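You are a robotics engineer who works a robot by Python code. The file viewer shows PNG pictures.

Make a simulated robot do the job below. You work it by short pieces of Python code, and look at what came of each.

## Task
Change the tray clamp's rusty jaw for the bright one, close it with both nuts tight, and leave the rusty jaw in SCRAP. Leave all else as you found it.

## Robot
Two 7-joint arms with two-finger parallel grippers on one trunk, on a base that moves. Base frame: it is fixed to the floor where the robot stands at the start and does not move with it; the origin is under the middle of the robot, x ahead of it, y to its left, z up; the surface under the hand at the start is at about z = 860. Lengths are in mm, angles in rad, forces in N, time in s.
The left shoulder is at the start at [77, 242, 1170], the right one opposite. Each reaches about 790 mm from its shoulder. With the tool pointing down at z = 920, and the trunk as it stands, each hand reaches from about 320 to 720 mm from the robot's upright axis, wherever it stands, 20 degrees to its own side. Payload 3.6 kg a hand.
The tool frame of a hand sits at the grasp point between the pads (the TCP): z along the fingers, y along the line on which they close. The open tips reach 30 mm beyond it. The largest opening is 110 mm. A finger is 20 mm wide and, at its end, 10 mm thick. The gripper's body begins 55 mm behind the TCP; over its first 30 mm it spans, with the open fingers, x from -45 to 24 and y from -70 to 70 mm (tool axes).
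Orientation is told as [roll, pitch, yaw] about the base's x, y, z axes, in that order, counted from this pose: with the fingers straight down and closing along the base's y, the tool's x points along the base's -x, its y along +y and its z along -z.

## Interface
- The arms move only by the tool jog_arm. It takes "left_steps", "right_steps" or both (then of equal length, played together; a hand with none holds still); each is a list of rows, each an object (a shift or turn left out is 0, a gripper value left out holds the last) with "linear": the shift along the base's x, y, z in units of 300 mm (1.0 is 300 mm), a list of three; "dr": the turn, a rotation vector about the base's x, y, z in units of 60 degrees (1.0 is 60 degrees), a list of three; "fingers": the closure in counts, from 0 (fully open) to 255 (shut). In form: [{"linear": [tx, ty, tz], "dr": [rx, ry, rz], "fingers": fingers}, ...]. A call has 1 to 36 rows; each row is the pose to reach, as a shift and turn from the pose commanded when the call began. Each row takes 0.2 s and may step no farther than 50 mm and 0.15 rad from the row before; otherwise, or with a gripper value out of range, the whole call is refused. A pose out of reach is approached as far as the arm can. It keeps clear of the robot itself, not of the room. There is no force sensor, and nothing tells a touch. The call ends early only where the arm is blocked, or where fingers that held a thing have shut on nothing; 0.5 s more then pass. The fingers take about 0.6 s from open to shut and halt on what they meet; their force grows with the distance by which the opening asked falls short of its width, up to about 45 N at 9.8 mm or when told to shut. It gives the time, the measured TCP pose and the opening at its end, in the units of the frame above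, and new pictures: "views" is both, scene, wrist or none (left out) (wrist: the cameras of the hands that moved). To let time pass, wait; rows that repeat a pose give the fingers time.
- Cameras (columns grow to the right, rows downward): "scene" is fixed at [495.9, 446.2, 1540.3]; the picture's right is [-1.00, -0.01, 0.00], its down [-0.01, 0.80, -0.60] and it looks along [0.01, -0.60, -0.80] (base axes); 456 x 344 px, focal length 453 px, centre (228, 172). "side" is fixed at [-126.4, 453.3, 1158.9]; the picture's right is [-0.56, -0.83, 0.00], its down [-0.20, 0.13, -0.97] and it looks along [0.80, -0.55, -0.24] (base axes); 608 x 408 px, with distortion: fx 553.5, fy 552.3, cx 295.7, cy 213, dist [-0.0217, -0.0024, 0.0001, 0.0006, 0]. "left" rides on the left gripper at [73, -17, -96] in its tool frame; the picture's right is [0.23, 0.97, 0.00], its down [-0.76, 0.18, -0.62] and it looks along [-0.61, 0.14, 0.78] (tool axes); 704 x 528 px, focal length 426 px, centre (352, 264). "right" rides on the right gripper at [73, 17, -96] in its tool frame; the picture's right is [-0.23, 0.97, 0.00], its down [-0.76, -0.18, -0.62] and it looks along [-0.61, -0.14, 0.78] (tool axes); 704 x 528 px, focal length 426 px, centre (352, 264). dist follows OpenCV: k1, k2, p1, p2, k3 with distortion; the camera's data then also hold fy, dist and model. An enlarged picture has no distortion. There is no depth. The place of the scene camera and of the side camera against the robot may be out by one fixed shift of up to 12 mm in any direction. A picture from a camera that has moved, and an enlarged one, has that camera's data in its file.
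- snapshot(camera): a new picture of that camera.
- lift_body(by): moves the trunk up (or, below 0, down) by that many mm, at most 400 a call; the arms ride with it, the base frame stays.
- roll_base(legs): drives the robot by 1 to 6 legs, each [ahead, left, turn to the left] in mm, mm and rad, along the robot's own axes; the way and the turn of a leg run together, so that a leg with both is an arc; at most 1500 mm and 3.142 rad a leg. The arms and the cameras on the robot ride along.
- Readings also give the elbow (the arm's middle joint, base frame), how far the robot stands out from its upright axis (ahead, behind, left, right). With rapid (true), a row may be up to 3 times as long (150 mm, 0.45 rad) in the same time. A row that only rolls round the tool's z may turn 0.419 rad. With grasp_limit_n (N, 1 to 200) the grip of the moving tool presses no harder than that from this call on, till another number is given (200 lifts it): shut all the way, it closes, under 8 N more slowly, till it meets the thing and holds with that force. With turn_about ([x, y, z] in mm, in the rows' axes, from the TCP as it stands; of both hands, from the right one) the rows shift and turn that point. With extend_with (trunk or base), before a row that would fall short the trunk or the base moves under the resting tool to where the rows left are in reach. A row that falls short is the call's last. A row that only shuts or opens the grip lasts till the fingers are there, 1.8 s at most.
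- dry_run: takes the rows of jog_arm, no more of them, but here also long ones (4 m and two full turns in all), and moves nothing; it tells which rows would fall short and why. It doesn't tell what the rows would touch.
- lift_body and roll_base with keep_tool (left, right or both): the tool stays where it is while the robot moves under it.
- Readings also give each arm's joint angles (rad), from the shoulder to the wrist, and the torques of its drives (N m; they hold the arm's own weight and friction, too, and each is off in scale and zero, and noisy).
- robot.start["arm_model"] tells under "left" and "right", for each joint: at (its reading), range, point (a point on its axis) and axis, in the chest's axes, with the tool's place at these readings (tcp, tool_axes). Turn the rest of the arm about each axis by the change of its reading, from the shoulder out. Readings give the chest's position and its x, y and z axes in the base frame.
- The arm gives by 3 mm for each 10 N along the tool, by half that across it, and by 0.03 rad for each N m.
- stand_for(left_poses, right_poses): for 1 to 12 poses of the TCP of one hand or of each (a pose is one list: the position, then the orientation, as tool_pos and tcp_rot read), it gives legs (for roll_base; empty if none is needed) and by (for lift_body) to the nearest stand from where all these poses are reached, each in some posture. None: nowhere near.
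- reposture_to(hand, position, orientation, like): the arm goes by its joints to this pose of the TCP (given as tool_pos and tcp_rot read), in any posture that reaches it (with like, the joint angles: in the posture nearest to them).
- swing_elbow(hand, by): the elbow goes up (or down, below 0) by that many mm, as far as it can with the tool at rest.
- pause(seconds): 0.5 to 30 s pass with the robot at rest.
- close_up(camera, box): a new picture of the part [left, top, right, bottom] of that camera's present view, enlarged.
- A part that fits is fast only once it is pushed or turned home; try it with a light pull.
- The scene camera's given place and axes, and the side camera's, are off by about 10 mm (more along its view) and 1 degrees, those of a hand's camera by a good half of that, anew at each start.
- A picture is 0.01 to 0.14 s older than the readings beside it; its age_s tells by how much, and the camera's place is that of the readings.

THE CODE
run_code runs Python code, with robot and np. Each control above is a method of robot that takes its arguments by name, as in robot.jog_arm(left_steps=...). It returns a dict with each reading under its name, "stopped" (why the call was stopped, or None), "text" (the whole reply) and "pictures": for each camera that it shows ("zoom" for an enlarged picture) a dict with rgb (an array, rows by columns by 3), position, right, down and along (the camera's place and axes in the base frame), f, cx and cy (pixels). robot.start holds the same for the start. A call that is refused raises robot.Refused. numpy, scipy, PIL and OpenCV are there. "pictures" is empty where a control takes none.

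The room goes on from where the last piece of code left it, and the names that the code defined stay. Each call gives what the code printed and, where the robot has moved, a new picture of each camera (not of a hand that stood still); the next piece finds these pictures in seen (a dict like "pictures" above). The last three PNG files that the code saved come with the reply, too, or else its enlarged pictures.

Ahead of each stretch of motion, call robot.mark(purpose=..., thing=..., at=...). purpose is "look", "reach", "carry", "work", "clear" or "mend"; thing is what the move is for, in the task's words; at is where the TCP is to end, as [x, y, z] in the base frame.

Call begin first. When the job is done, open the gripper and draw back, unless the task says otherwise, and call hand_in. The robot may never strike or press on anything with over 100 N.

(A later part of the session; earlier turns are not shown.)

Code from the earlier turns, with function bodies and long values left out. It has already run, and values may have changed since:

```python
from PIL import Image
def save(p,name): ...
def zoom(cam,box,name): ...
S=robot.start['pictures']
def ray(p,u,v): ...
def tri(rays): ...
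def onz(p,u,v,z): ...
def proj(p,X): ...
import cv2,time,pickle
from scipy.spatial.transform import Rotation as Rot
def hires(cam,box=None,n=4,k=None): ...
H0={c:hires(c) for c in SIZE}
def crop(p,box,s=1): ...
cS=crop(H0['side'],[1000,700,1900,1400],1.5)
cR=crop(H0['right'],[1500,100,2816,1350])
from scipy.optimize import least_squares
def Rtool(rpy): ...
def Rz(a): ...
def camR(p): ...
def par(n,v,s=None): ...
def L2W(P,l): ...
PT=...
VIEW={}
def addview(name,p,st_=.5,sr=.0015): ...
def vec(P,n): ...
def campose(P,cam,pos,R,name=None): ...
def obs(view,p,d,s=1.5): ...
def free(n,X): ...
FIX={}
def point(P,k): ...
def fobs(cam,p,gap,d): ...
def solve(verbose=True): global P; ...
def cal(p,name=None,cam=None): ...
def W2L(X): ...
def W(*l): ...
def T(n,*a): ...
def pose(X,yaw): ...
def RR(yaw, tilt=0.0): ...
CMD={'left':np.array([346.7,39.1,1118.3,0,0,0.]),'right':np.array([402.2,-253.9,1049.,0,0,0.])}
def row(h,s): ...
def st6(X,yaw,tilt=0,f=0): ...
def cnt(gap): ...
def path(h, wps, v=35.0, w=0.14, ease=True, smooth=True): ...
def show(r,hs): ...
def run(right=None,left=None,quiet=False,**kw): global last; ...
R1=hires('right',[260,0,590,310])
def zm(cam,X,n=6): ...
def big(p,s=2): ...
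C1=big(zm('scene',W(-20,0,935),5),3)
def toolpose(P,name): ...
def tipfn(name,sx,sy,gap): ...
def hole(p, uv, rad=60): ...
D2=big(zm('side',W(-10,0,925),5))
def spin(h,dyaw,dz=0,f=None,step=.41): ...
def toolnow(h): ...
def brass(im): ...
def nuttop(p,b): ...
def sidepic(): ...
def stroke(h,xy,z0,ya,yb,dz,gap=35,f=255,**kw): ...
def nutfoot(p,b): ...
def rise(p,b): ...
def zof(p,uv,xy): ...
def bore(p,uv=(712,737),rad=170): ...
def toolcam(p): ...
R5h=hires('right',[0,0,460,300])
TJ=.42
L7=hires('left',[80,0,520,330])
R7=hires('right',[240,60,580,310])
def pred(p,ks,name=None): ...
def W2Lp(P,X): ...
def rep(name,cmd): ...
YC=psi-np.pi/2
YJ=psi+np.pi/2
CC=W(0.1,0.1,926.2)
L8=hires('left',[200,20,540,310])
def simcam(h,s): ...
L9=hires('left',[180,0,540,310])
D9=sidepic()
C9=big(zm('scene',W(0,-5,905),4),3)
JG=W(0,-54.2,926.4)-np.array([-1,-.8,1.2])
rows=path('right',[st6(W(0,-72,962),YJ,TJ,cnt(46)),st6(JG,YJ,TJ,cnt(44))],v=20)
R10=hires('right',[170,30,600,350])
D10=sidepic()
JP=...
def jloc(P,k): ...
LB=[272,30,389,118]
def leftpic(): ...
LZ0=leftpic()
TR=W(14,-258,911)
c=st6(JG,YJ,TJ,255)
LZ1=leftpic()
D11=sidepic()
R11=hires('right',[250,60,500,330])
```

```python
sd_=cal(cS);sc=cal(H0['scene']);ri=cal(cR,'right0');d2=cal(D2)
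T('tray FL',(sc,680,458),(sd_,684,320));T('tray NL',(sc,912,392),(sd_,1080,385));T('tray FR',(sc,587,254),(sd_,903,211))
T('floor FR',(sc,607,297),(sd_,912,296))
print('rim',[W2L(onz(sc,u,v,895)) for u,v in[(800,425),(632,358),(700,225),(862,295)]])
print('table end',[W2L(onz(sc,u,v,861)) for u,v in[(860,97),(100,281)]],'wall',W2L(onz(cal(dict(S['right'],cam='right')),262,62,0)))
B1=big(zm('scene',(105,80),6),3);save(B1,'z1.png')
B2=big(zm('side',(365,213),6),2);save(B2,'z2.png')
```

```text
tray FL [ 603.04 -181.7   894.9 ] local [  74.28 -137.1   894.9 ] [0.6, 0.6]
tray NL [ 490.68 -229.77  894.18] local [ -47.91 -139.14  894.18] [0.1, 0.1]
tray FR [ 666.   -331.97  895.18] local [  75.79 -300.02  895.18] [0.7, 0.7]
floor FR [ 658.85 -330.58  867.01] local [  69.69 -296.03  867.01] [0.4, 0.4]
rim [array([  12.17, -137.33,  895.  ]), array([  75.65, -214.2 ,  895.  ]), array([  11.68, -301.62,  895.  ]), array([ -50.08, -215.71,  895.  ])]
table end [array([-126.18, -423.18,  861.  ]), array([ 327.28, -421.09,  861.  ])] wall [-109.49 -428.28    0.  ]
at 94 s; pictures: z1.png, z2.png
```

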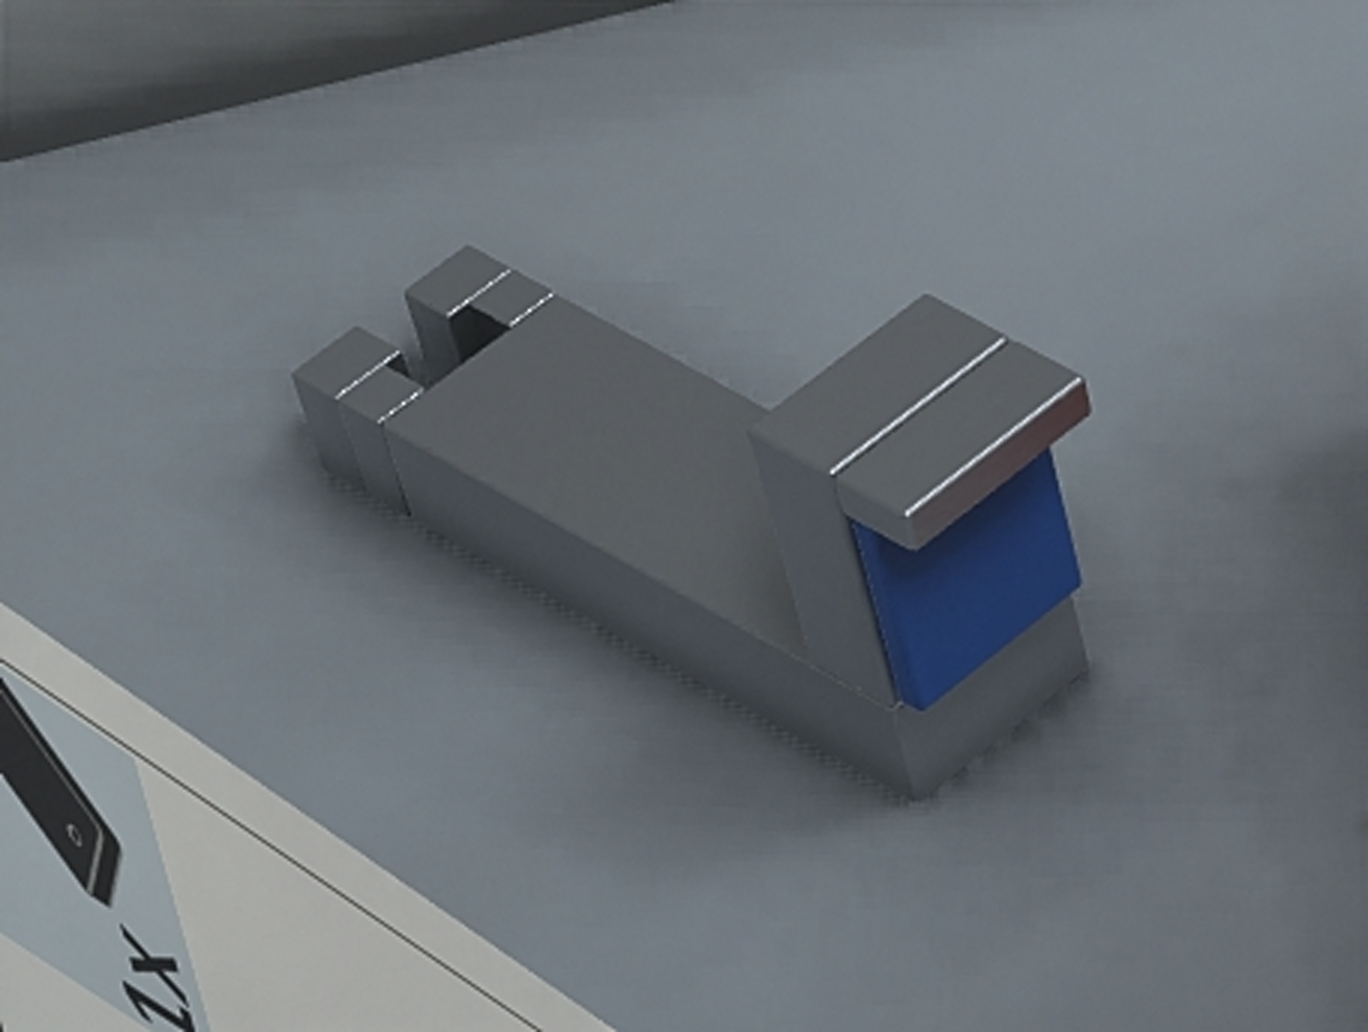

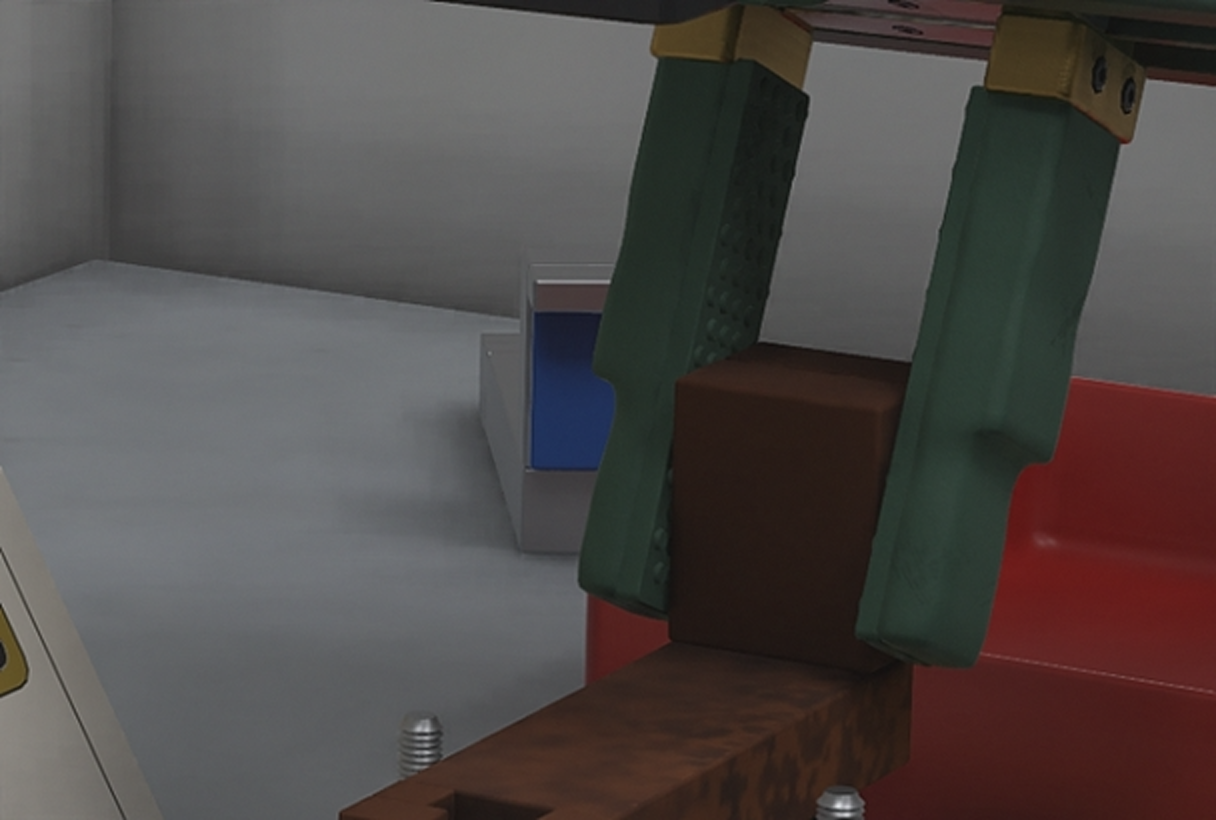

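```python
for n,v in dict(Bx=760,By=-310,Bz=-19,Bw=-2.17).items(): par(n,v)
def BJ(P,l): return np.array([P['Bx'],P['By'],P['Bz']])+Rz(P['Bw'])@np.array(l,float)
for k in JP:
    for s_ in'FN': FIX['B'+k+s_]=(lambda kk:lambda P:BJ(P,jloc(P,kk)))(k+s_)
obs('scene0',B1,dict(BjtF=(467,244),BjtN=(291,377),BjpF=(926,293),BjpN=(748,432),BjlF=(1085,379),BjlN=(906,520),BjbN=(922,800),BjbF=(1091,664),BjsN=(379,423),BjsF=(555,293)),3)
obs('side0',D2,dict(BjlN=(467,54),BjlF=(611,54),BjbN=(456,278),BjtN=(421,97)),2)
sd=solve(False);print({n:(round(P[n],3),round(sd[n],3)) for n in('Bx','By','Bz','Bw')},BJ(P,(0,-53.7,926.2)))
psi=P['psi'];YS=psi+np.radians(66);TR=W(-3,-256,909)
robot.mark(purpose='carry',thing='rusty jaw',at=TR.tolist())
rows=path('right',[st6(W(0,-70,968),YJ,TJ,255),st6(W(0,-150,972),YJ-.12,TJ,255),st6(W(-3,-245,962),YS,TJ,255),st6(TR+[0,0,35],YS,TJ,255),st6(TR+[0,0,8],YS,TJ,255)],v=27)
rows+=[st6(TR+[0,0,z],YS,TJ,255) for z in(3,0)]
print(robot.dry_run(right_steps=[row('right',x) for x in rows])['text'])
r=run(rows);print(r['right_elbow'],toolnow('right')[0]-CMD['right'][:3])
save(big(zm('right',(352,130),3)),'z1.png');save(big(zm('side',W(14,-220,880),4)),'z2.png')
```

```text
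res side0 f2a [-3.2 -0.7]
  res right5 jtF [-3.2  0.4]
  res right5 jsF [-2.6  0.1]
  fres right 1 1 [-2.4  0.7]
  fres right 1 -1 [ 1.6 -0.6]
  fres right -1 -1 [ 1.6 -0.3]
  fres right 1 1 [-3.   0.6]
cost 84.51148561198517 352
{'Bx': (np.float64(759.643), np.float64(1.049)), 'By': (np.float64(-311.938), np.float64(1.168)), 'Bz': (np.float64(-20.321), np.float64(0.71)), 'Bw': (np.float64(-2.185), np.float64(0.003))} [ 715.75 -281.    905.88]
every row is in reach
right t 97.2 stop None pos [575.1, -321.1, 910.0] err [-1.32 -0.1   1.  ] rot [0.0, -0.423, 1.543] gap 29.8 
    q [1.417, 0.873, -1.326, 1.215, 2.276, -1.63, -0.787] tq [16.36, 1.94, 7.91, 2.19, 0.68, 0.38, -0.01] chest [57.0, -0.6, 1174.9]
[291.6, -462.8, 1106.8] [-1.    1.41  0.87]
at 97 s; pictures: scene, right, side, z1.png, z2.png
```

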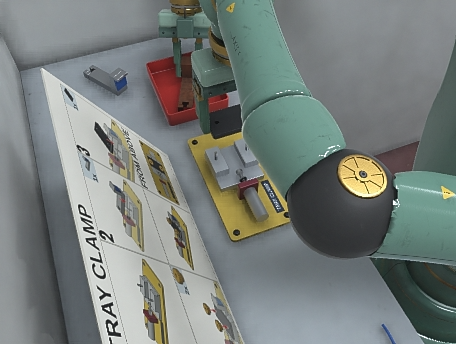

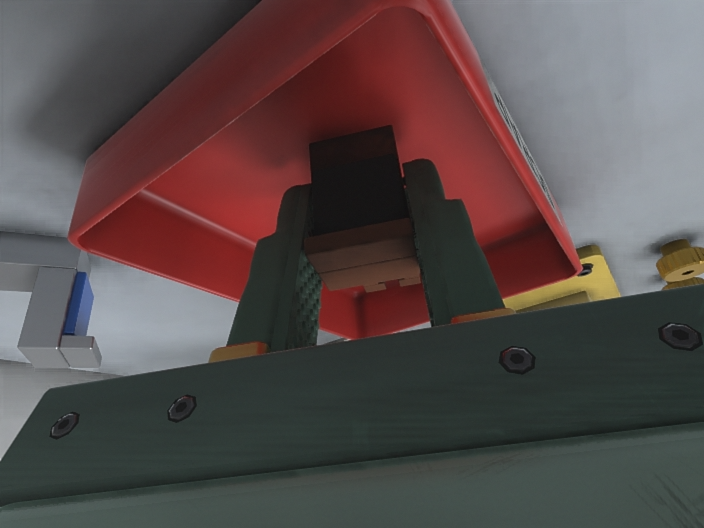

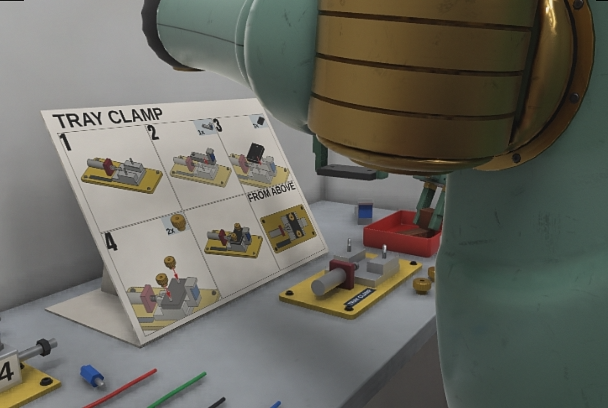

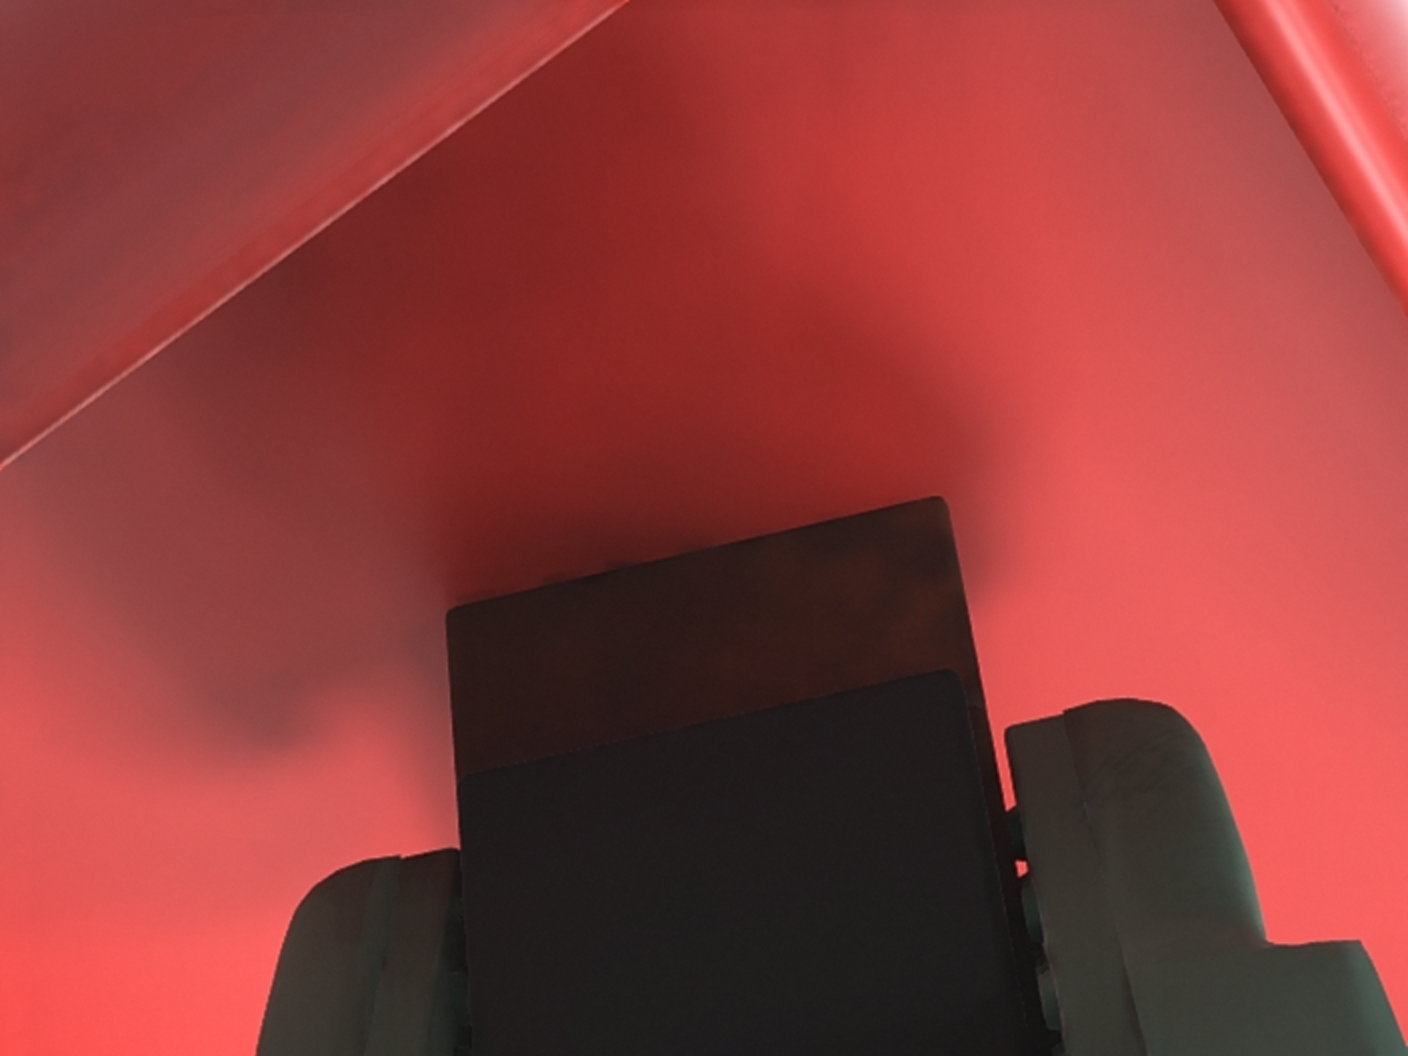

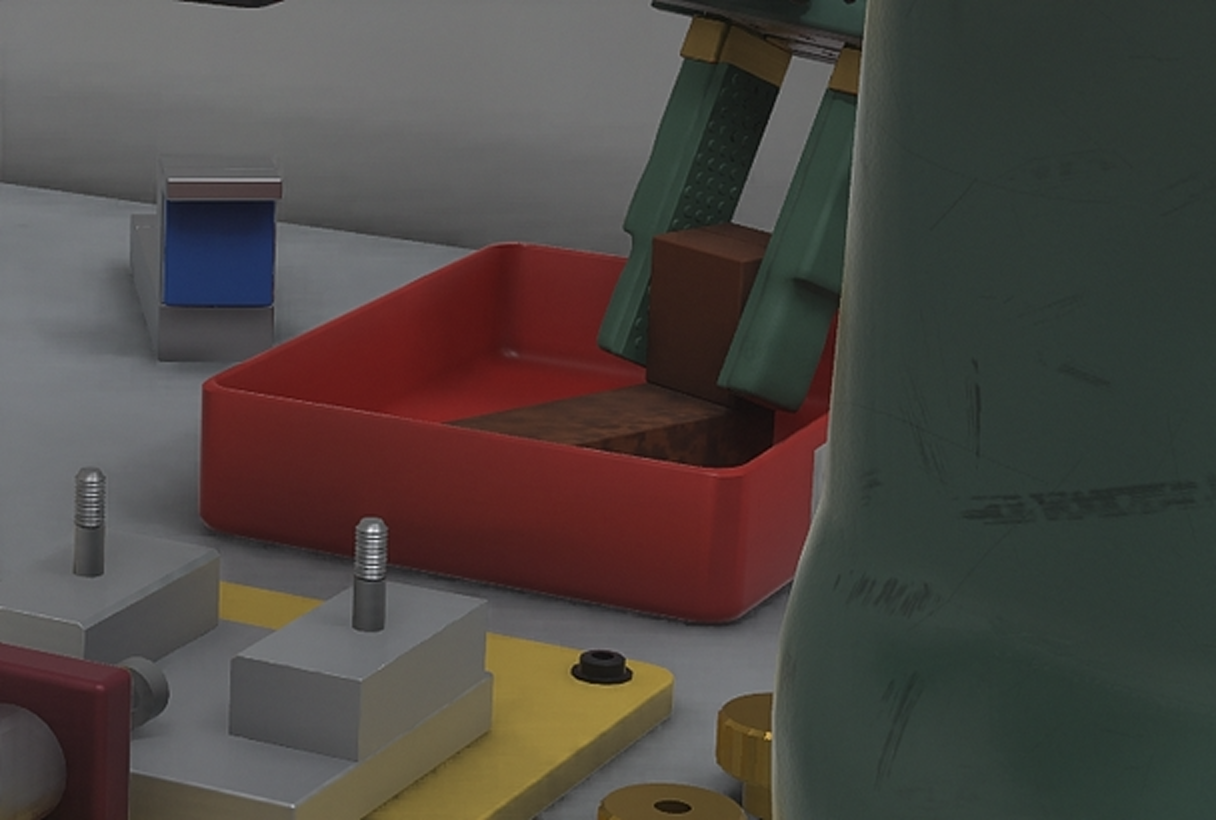

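```python
A0=big(zm('right',(352,200),3))
robot.mark(purpose='clear',thing='rusty jaw',at=(TR+[0,0,50]).tolist())
g=cnt(44)
r=run([st6(TR+[0,0,-1.5],YS,TJ,255),st6(TR+[0,0,-1.5],YS,TJ,g)])
A1=big(zm('right',(352,200),3));Image.fromarray(np.hstack([A0['rgb'][::2,::2],A1['rgb'][::2,::2]])).save('z1.png')
YB=P['Bw']+np.pi/2;BG=BJ(P,(0,-53.7,926.2))-[-1,0,1];hd=np.array([np.cos(YB),np.sin(YB),0])
robot.mark(purpose='reach',thing='bright jaw',at=BG.tolist())
rows=path('right',[st6(TR+[0,0,48],YS,TJ,g),st6(W(25,-250,975),YS-.5,TJ,g),st6(W(95,-245,972),YB+.45,TJ,cnt(48)),st6(BG-hd*20+[0,0,44],YB,TJ,cnt(48))],v=26,w=.147)
print(len(rows),robot.dry_run(right_steps=[row('right',x) for x in rows]+[row('right',st6(BG,YB,TJ))])['text'])
r=run(rows);print(r['right_elbow'],toolnow('right')[0]-CMD['right'][:3])
R12=hires('right',[270,70,480,300]);save(R12,'z2.png');pred(R12,['B'+k+s for k in JP for s in'FN'])
```

```text
right t 97.8 stop None pos [575.6, -319.8, 908.7] err [-0.82  1.2   1.2 ] rot [0.0, -0.423, 1.543] gap 43.8 
    q [1.414, 0.873, -1.326, 1.211, 2.274, -1.627, -0.791] tq [14.23, 2.58, 7.11, 1.79, 0.35, 0.17, 0.03] chest [56.9, -0.5, 1174.9]
18 every row is in reach
right t 101.8 stop None pos [698.9, -269.0, 950.3] err [-1.51  0.47  1.42] rot [0.004, -0.418, -0.618] gap 46.8 
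    q [1.7, 0.426, -1.689, 0.953, 1.677, -1.527, 1.674] tq [17.81, -0.2, 5.55, -0.11, -0.41, 0.06, 0.03] chest [56.9, -0.4, 1174.8]
[369.8, -342.6, 1159.6] [-0.65 -0.98  1.63]
{'BjbF': [189.6, 108.9], 'BjbN': [455.5, 41.8], 'BjtF': [380.2, 680.8], 'BjtN': [566.4, 643.9], 'BjuF': [369.9, 602.4], 'BjuN': [551.2, 565.2], 'BjpF': [257.3, 558.1], 'BjpN': [543.2, 497.8], 'BjlF': [186.3, 402.0], 'BjlN': [512.9, 328.1], 'BjsF': [360.7, 630.1], 'BjsN': [556.7, 590.3]}
at 102 s; pictures: scene, right, side, z1.png, z2.png
```

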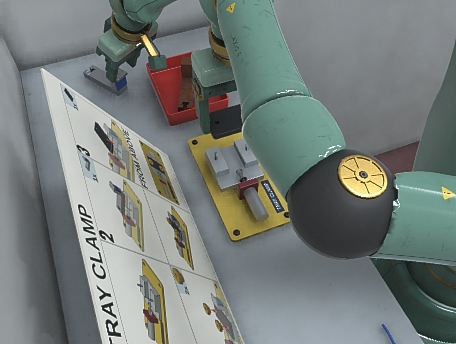

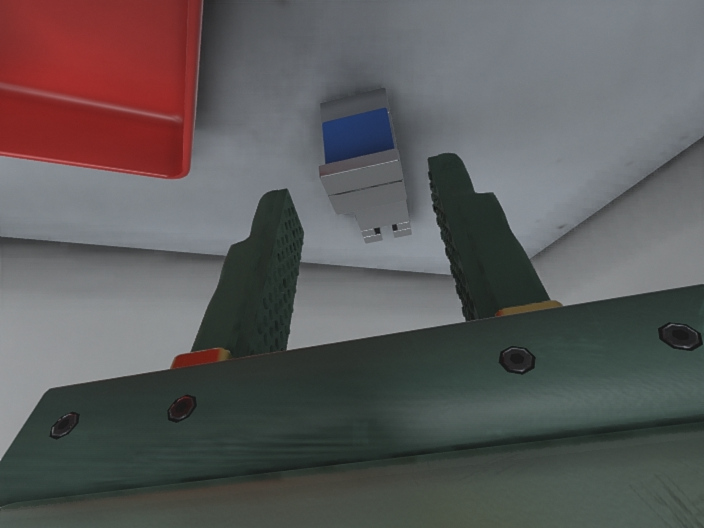

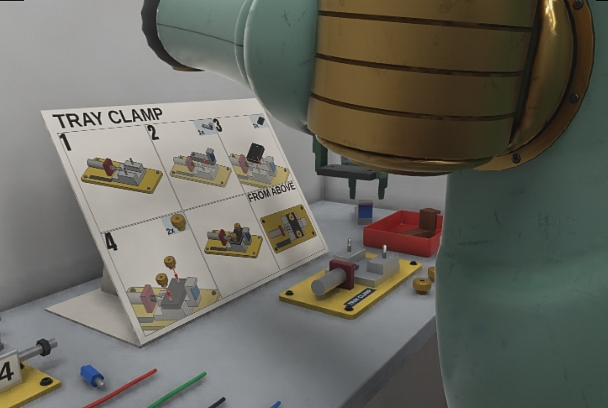

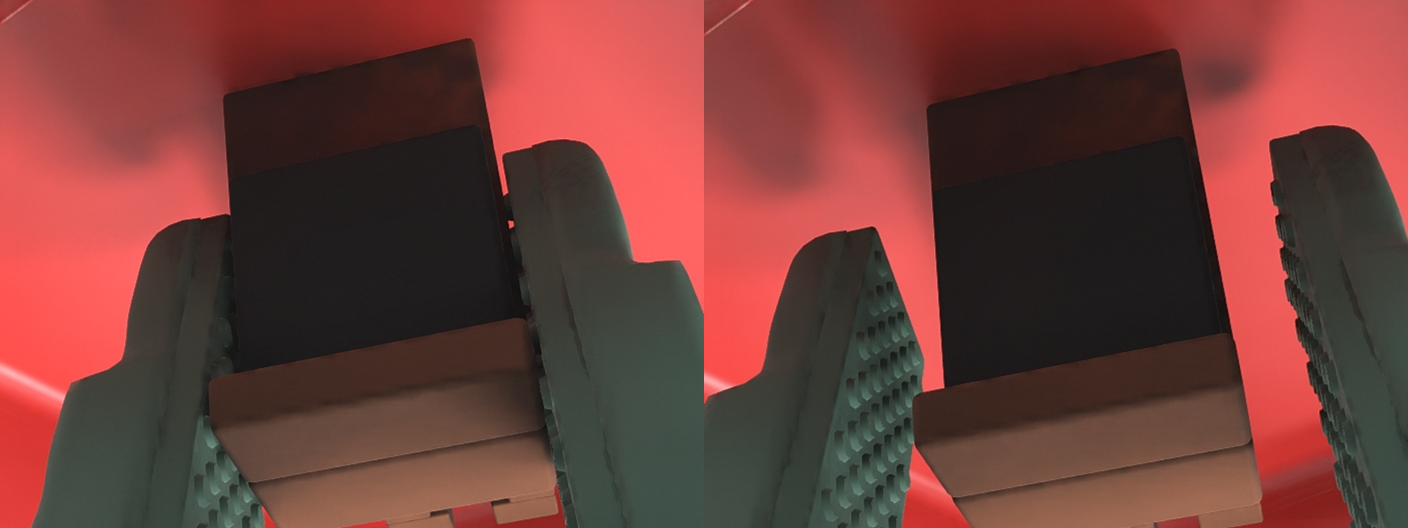

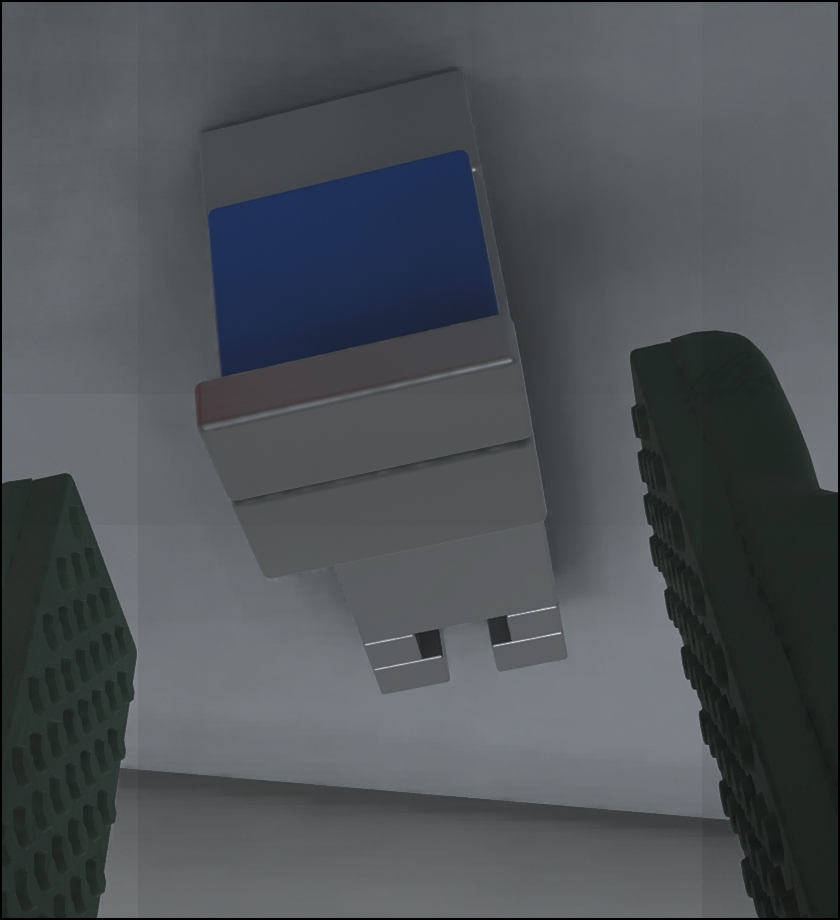

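```python
addview('right12',R12,.9,.002)
obs('right12',R12,dict(BjbF=(201,132),BjbN=(463,67),BjtF=(383,694),BjtN=(568,657),BjpF=(267,578),BjpN=(548,519),BjlF=(198,428),BjlN=(519,358),BjsF=(363,645),BjsN=(558,606)),2)
sd=solve(False);print({n:(round(P[n],3),round(sd[n],3)) for n in('Bx','By','Bz','Bw')})
e12=rep('right12',CMD['right'])
YB=P['Bw']+np.pi/2;BG=BJ(P,(0,-53.7,926.2))-e12;print(BG,YB)
robot.mark(purpose='reach',thing='bright jaw',at=BG.tolist())
r=run(path('right',[st6(BG,YB,TJ,cnt(44))],v=17))
R13=hires('right',[250,60,500,330]);save(R13,'z1.png');pred(R13,['B'+k+s for k in JP for s in'FN'])
```

```text
res side0 f1a [-1.8 -1.3]
  res side0 f2a [-3.3 -0.7]
  res right5 jtF [-3.2  0.4]
  res right5 jsF [-2.6  0. ]
  fres right 1 1 [-2.4  0.7]
  fres right 1 -1 [ 1.7 -0.6]
  fres right -1 -1 [ 1.7 -0.3]
  fres right 1 1 [-3.   0.6]
cost 89.98440365408014 372
{'Bx': (np.float64(760.696), np.float64(0.817)), 'By': (np.float64(-313.013), np.float64(0.804)), 'Bz': (np.float64(-20.437), np.float64(0.574)), 'Bw': (np.float64(-2.187), np.float64(0.002))}
right12 tool [ 698.39 -269.89  949.75] local [ 129.04 -254.69  949.75] true-cmd [-2.02 -0.42  0.88] rot err [0.004, -0.0001, -0.0028]
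[ 718.87 -281.58  904.89] -0.6157530181534705
right t 102.9 stop None pos [716.6, -281.5, 906.6] err [-2.27  0.08  1.71] rot [0.002, -0.414, -0.615] gap 43.9 
    q [1.607, 0.332, -1.665, 0.709, 1.621, -1.4, 1.499] tq [18.65, 0.61, 3.66, 0.32, -0.4, 0.06, 0.04] chest [57.1, -0.3, 1174.7]
{'BjbF': [229.8, 323.1], 'BjbN': [562.6, 246.0], 'BjtF': [461.4, 928.2], 'BjtN': [678.0, 890.1], 'BjuF': [449.7, 831.7], 'BjuN': [659.7, 793.0], 'BjpF': [309.5, 908.1], 'BjpN': [674.7, 842.5], 'BjlF': [212.6, 760.3], 'BjlN': [646.3, 676.2], 'BjsF': [439.2, 881.2], 'BjsN': [669.2, 839.8]}
at 103 s; pictures: scene, right, side, z1.png
```

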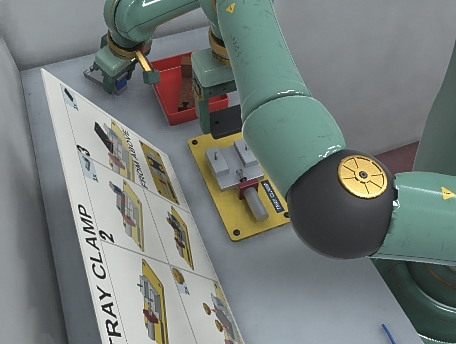

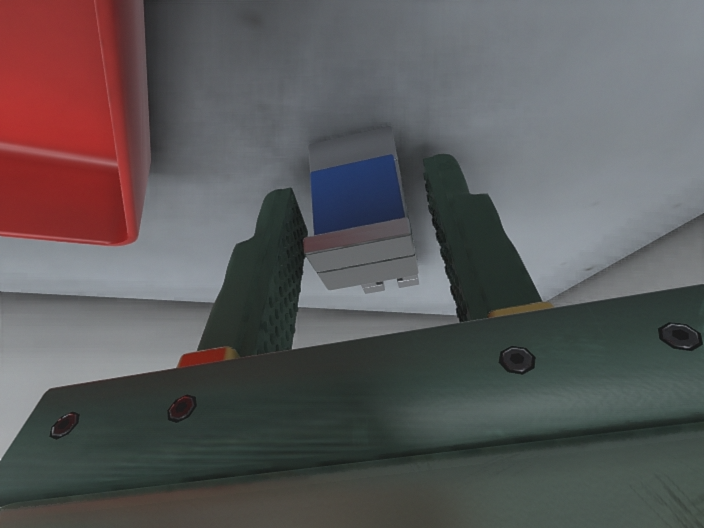

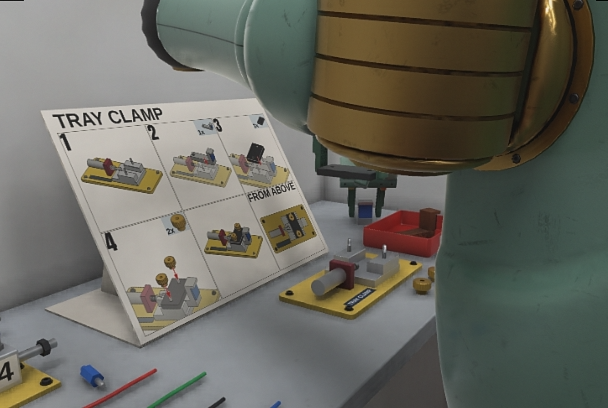

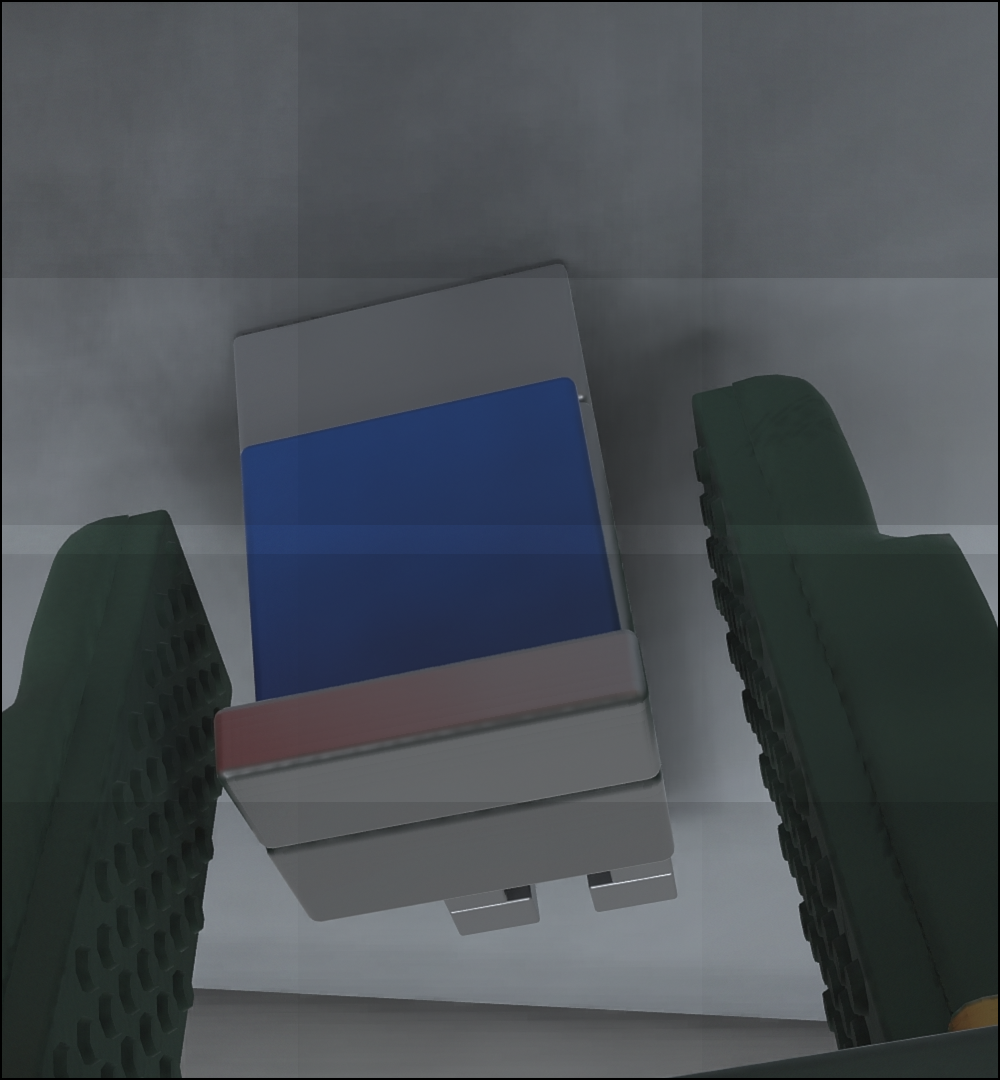

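```python
robot.mark(purpose='carry',thing='bright jaw',at=JG.tolist())
c=st6(BG,YB,TJ,255);sv=CMD['right'].copy();CMD['right']=c
JH=JG+np.r_[Rz(psi)[:2,:2]@[.8,0],0]
rows=[c]+path('right',[st6(BG+[-3,2,28],YB,TJ,255),st6(W(125,-258,975),YB+.25,TJ,255),st6(W(60,-235,988),YB+1.2,TJ,255),st6(W(12,-170,985),YJ-.5,TJ,255),st6(W(0,-75,970),YJ,TJ,255),st6(JH+[0,0,36],YJ,TJ,255),st6(JH+[0,0,21],YJ,TJ,255)],v=22,w=.145)
CMD['right']=sv
print(len(rows),robot.dry_run(right_steps=[row('right',x) for x in rows])['text'])
r=run(rows)
LZ2=leftpic();save(LZ2,'z1.png');D14=sidepic();save(D14,'z2.png')
R14=hires('right',[250,60,500,330]);save(R14,'z3.png');print(toolnow('right')[0]-CMD['right'][:3])
```

```text
25 every row is in reach
right t 108.6 stop None pos [503.5, -131.9, 944.9] err [-1.22  0.09 -1.3 ] rot [-0.002, -0.419, 1.961] gap 29.8 
    q [1.51, 0.677, -1.412, 1.609, 2.265, -1.658, -0.574] tq [16.57, 0.3, 9.19, 1.85, 0.85, 0.62, 0.03] chest [58.5, 0.2, 1173.1]
[-1.3 -0.2  1.1]
at 109 s; pictures: scene, right, side, z1.png, z2.png, z3.png
```

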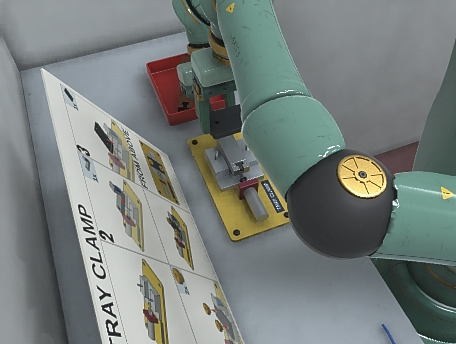

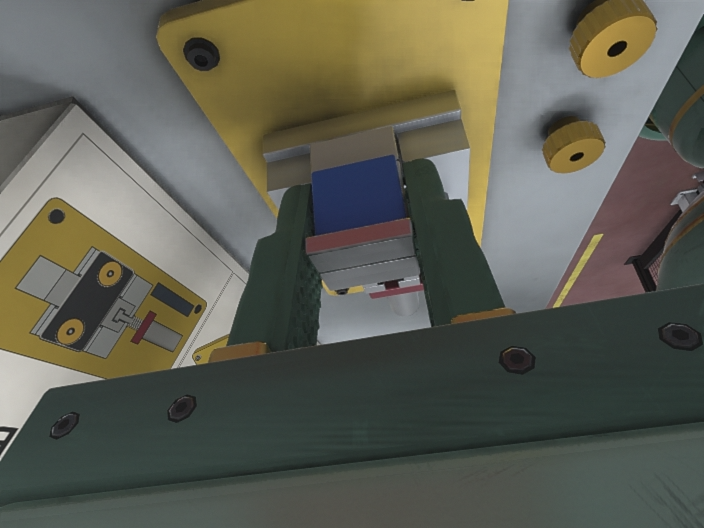

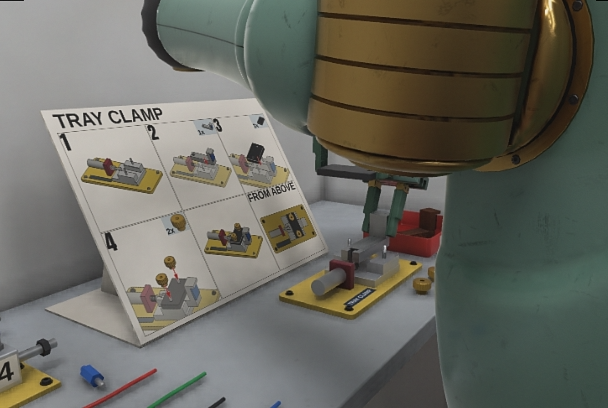

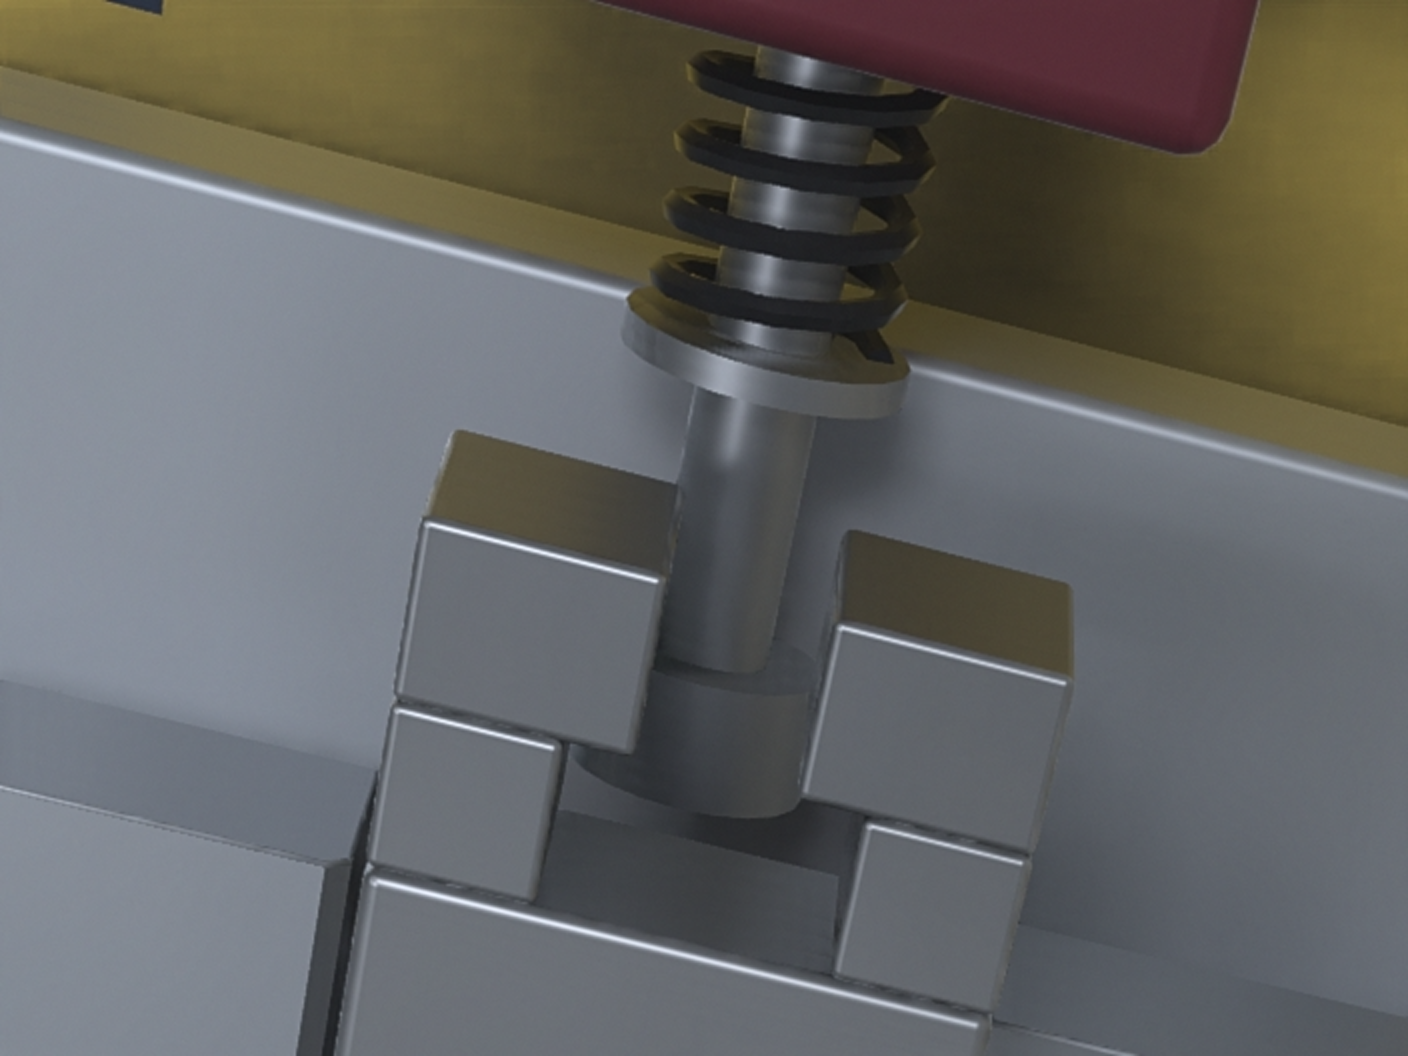

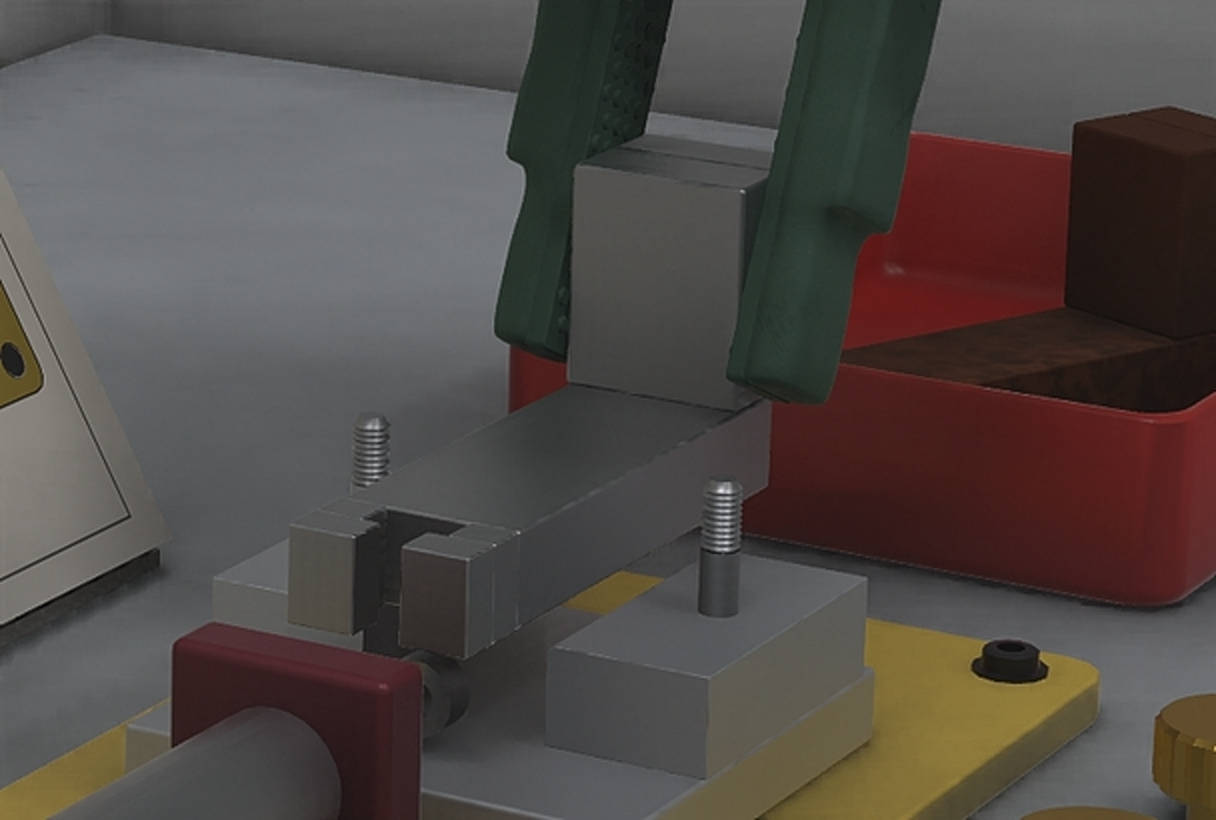

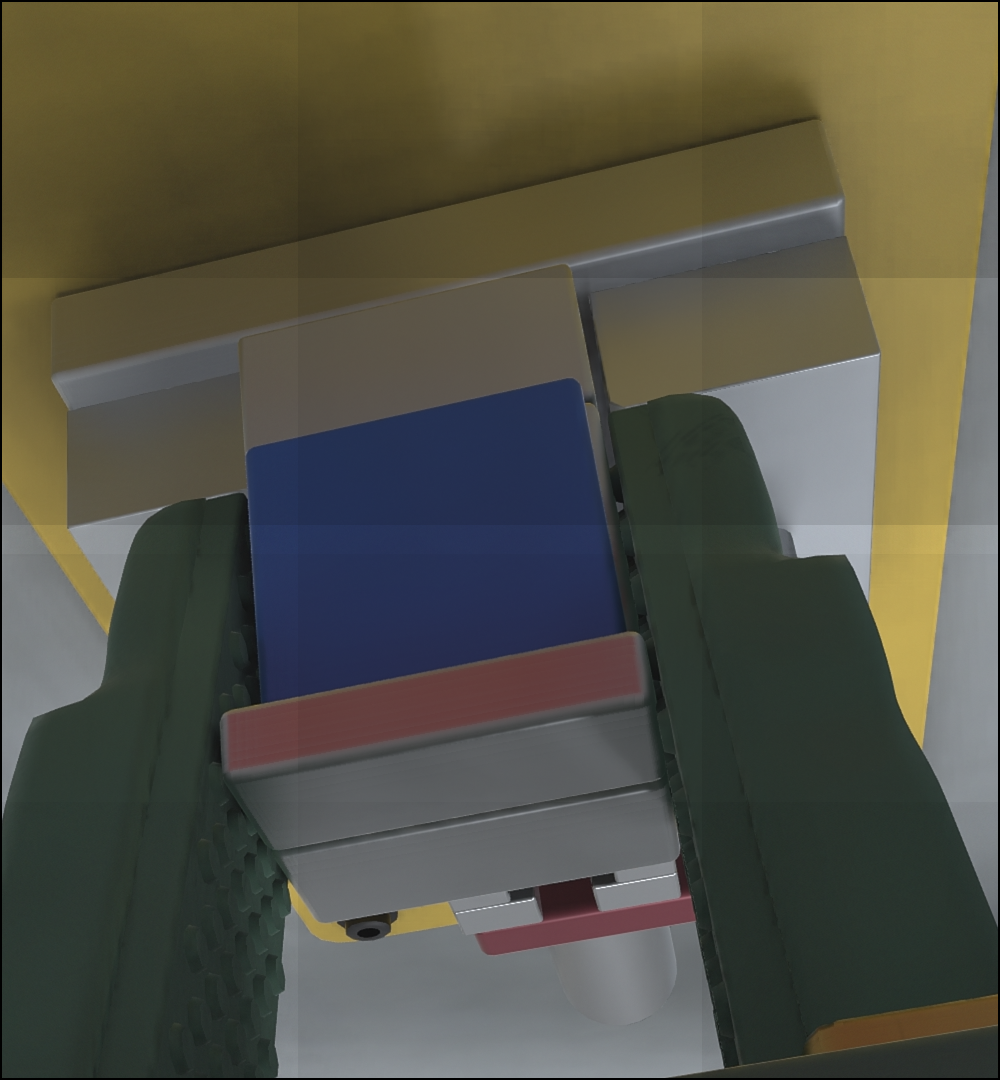

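```python
def viewcam(name,p):
    v=VIEW[name];o,R=campose(P,v['cam'],v['pos'],v['R'],name);q=dict(p);q.update(position=o,right=R[:,0],down=R[:,1],along=R[:,2]);return q
PIV=np.array([0,37,888.])
def jawfit(items):
    def res(x):
        R=Rot.from_rotvec(x[3:]).as_matrix();r=[]
        for q,d,s in items:
            for k,uv in d.items(): r+=list((proj(q,L2W(P,R@(jloc(P,k)-PIV)+PIV+x[:3]))-uv)/s)
        return np.r_[r,x[3:]/.02]
    s=least_squares(res,np.zeros(6),x_scale=[1,1,1,.01,.01,.01])
    print('slot offset b,a,z',s.x[:3],'rot',np.round(s.x[3:],4).tolist(),'cost',round(s.cost,1),'sd',np.round(np.sqrt(np.diag(np.linalg.inv(s.jac.T@s.jac))),4).tolist());return s.x
xs=jawfit([(viewcam('left9',LZ0),{k:2*np.array(v) for k,v in dict(juN=(228,182),jtN=(212,221),juF=(517,254),jtF=(518,298),jsN=(188,385),jsF=(482,455)).items()},3),
        (cal(D9),dict(jtN=(474,686),juN=(473,783),jlN=(817,274),jpF=(580,283),jpN=(749,310)),1.5)])
x1=jawfit([(viewcam('left9',LZ1),dict(juN=(416,499),jtN=(381,590),juF=(1039,654),jtF=(1040,753),jsN=(329,941),jsF=(966,1090)) | {},3),
        (cal(D11),dict(jtN=(483,530),juN=(481,629),jtF=(303,497),juF=(302,595),jpF=(585,139),jpN=(754,164)),1.5)])
x2=jawfit([(viewcam('left9',LZ2),dict(juN=(456,429),jtN=(422,518),juF=(1073,584),jtF=(1073,682),jsN=(367,870),jsF=(992,1017)),3),
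        (cal(D14),dict(jtN=(469,558),juN=(468,658),jtF=(289,525),juF=(288,623),jpF=(575,167),jpN=(744,191),jbN=(769,486)),1.5)])
# plunger head's ends against the old slot
for q,pts in[(viewcam('left9',LZ0),[(700,692),(680,824)]),(viewcam('left8',L8),[(657,291),(640,372)]),(viewcam('right5',R5h),[(1133,232),(1135,312)])]:
    print([W2L(onz(q,*uv,P['zb']+8+5.5)) for uv in pts])
q=viewcam('right5',R5h);print([W2L(onz(q,*uv,P['zb']+8)) for uv in[(1063,215),(1066,290),(1205,293)]]);print([W2L(onz(q,*uv,P['jz1'])) for uv in[(1071,222),(1168,229),(1040,319),(1211,328)]])
```

```text
slot offset b,a,z [-0.19 -1.12 -0.13] rot [0.0018, 0.0072, 0.0025] cost 32.4 sd [0.0619, 0.0797, 0.1644, 0.0024, 0.0061, 0.003]
slot offset b,a,z [ 0.06 -1.64 23.19] rot [0.0017, 0.0057, 0.003] cost 17.0 sd [0.0553, 0.0676, 0.1093, 0.0025, 0.005, 0.0029]
slot offset b,a,z [ 1.03  0.67 19.29] rot [0.0063, 0.0018, 0.0014] cost 13.1 sd [0.051, 0.0664, 0.109, 0.002, 0.0039, 0.0019]
[array([ -0.34,  38.54, 893.3 ]), array([ -0.06,  32.1 , 893.3 ])]
[array([ -0.3 ,  39.34, 893.3 ]), array([ -0.09,  33.11, 893.3 ])]
[array([  0.61,  39.68, 893.3 ]), array([  0.48,  33.47, 893.3 ])]
[array([ -5.96,  39.43, 887.8 ]), array([ -6.14,  33.47, 887.8 ]), array([  5.84,  33.84, 887.8 ])]
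[array([ -4.03,  40.68, 895.47]), array([  3.73,  40.56, 895.47]), array([ -7.12,  33.11, 895.47]), array([  7.03,  33.12, 895.47])]
at 109 s; pictures: none, as the robot has not moved
```

```python
def regleft(p):
    s=p['f']/L9['f'];M=np.array([[s,0,p['cx']-.5-s*(L9['cx']-.5)],[0,s,p['cy']-.5-s*(L9['cy']-.5)]])
    def G(im):
        g=cv2.GaussianBlur(cv2.cvtColor(im,cv2.COLOR_RGB2GRAY).astype(np.float32),(0,0),2);return g-cv2.GaussianBlur(g,(0,0),8)
    ref=G(cv2.warpAffine(L9['rgb'],M,p['rgb'].shape[1::-1],flags=cv2.INTER_CUBIC))[60:340,500:1340]
    m=cv2.matchTemplate(G(p['rgb'])[0:400,440:1400],ref,cv2.TM_CCOEFF_NORMED);_,v,_,loc=cv2.minMaxLoc(m)
    q=viewcam('left9',p);q['cx']+=loc[0]-60;q['cy']+=loc[1]-60;print('  shift',loc[0]-60,loc[1]-60,round(v,2));return q
xs=jawfit([(regleft(LZ0),{k:2*np.array(v) for k,v in dict(juN=(228,182),jtN=(212,221),juF=(517,254),jtF=(518,298),jsN=(188,385),jsF=(482,455)).items()},3),
        (cal(D9),dict(jtN=(474,686),juN=(473,783),jlN=(817,274),jpF=(580,283),jpN=(749,310)),1.5)])
x1=jawfit([(regleft(LZ1),dict(juN=(416,499),jtN=(381,590),juF=(1039,654),jtF=(1040,753),jsN=(329,941)),3),
        (cal(D11),dict(jtN=(483,530),juN=(481,629),jtF=(303,497),juF=(302,595),jpF=(585,139),jpN=(754,164)),1.5)])
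x2=jawfit([(regleft(LZ2),dict(juN=(456,429),jtN=(422,518),juF=(1073,584),jtF=(1073,682),jsN=(367,870),jsF=(992,1017)),3),
        (cal(D14),dict(jtN=(469,558),juN=(468,658),jtF=(289,525),juF=(288,623),jpF=(575,167),jpN=(744,191),jbN=(769,486)),1.5)])
q=regleft(LZ2);print([W2L(onz(q,*uv,P['zb']+8+5.9)) for uv in[(700,686),(680,811)]])
```

```text
shift -11 23 0.94
slot offset b,a,z [-0.02  0.05  0.17] rot [0.0017, 0.0017, -0.0006] cost 5.8 sd [0.0617, 0.0788, 0.1641, 0.0024, 0.0061, 0.003]
  shift -10 12 0.96
slot offset b,a,z [ 0.22 -1.07 23.24] rot [0.0011, 0.0038, 0.0003] cost 3.6 sd [0.0583, 0.0703, 0.1092, 0.0025, 0.005, 0.0029]
  shift -8 11 0.96
slot offset b,a,z [ 1.17  1.18 19.35] rot [0.0056, 0.0019, -0.0017] cost 6.5 sd [0.051, 0.0661, 0.1089, 0.002, 0.0039, 0.0019]
  shift -8 11 0.96
[array([ -0.12,  39.53, 893.7 ]), array([  0.09,  33.46, 893.7 ])]
at 109 s; pictures: none, as the robot has not moved
```

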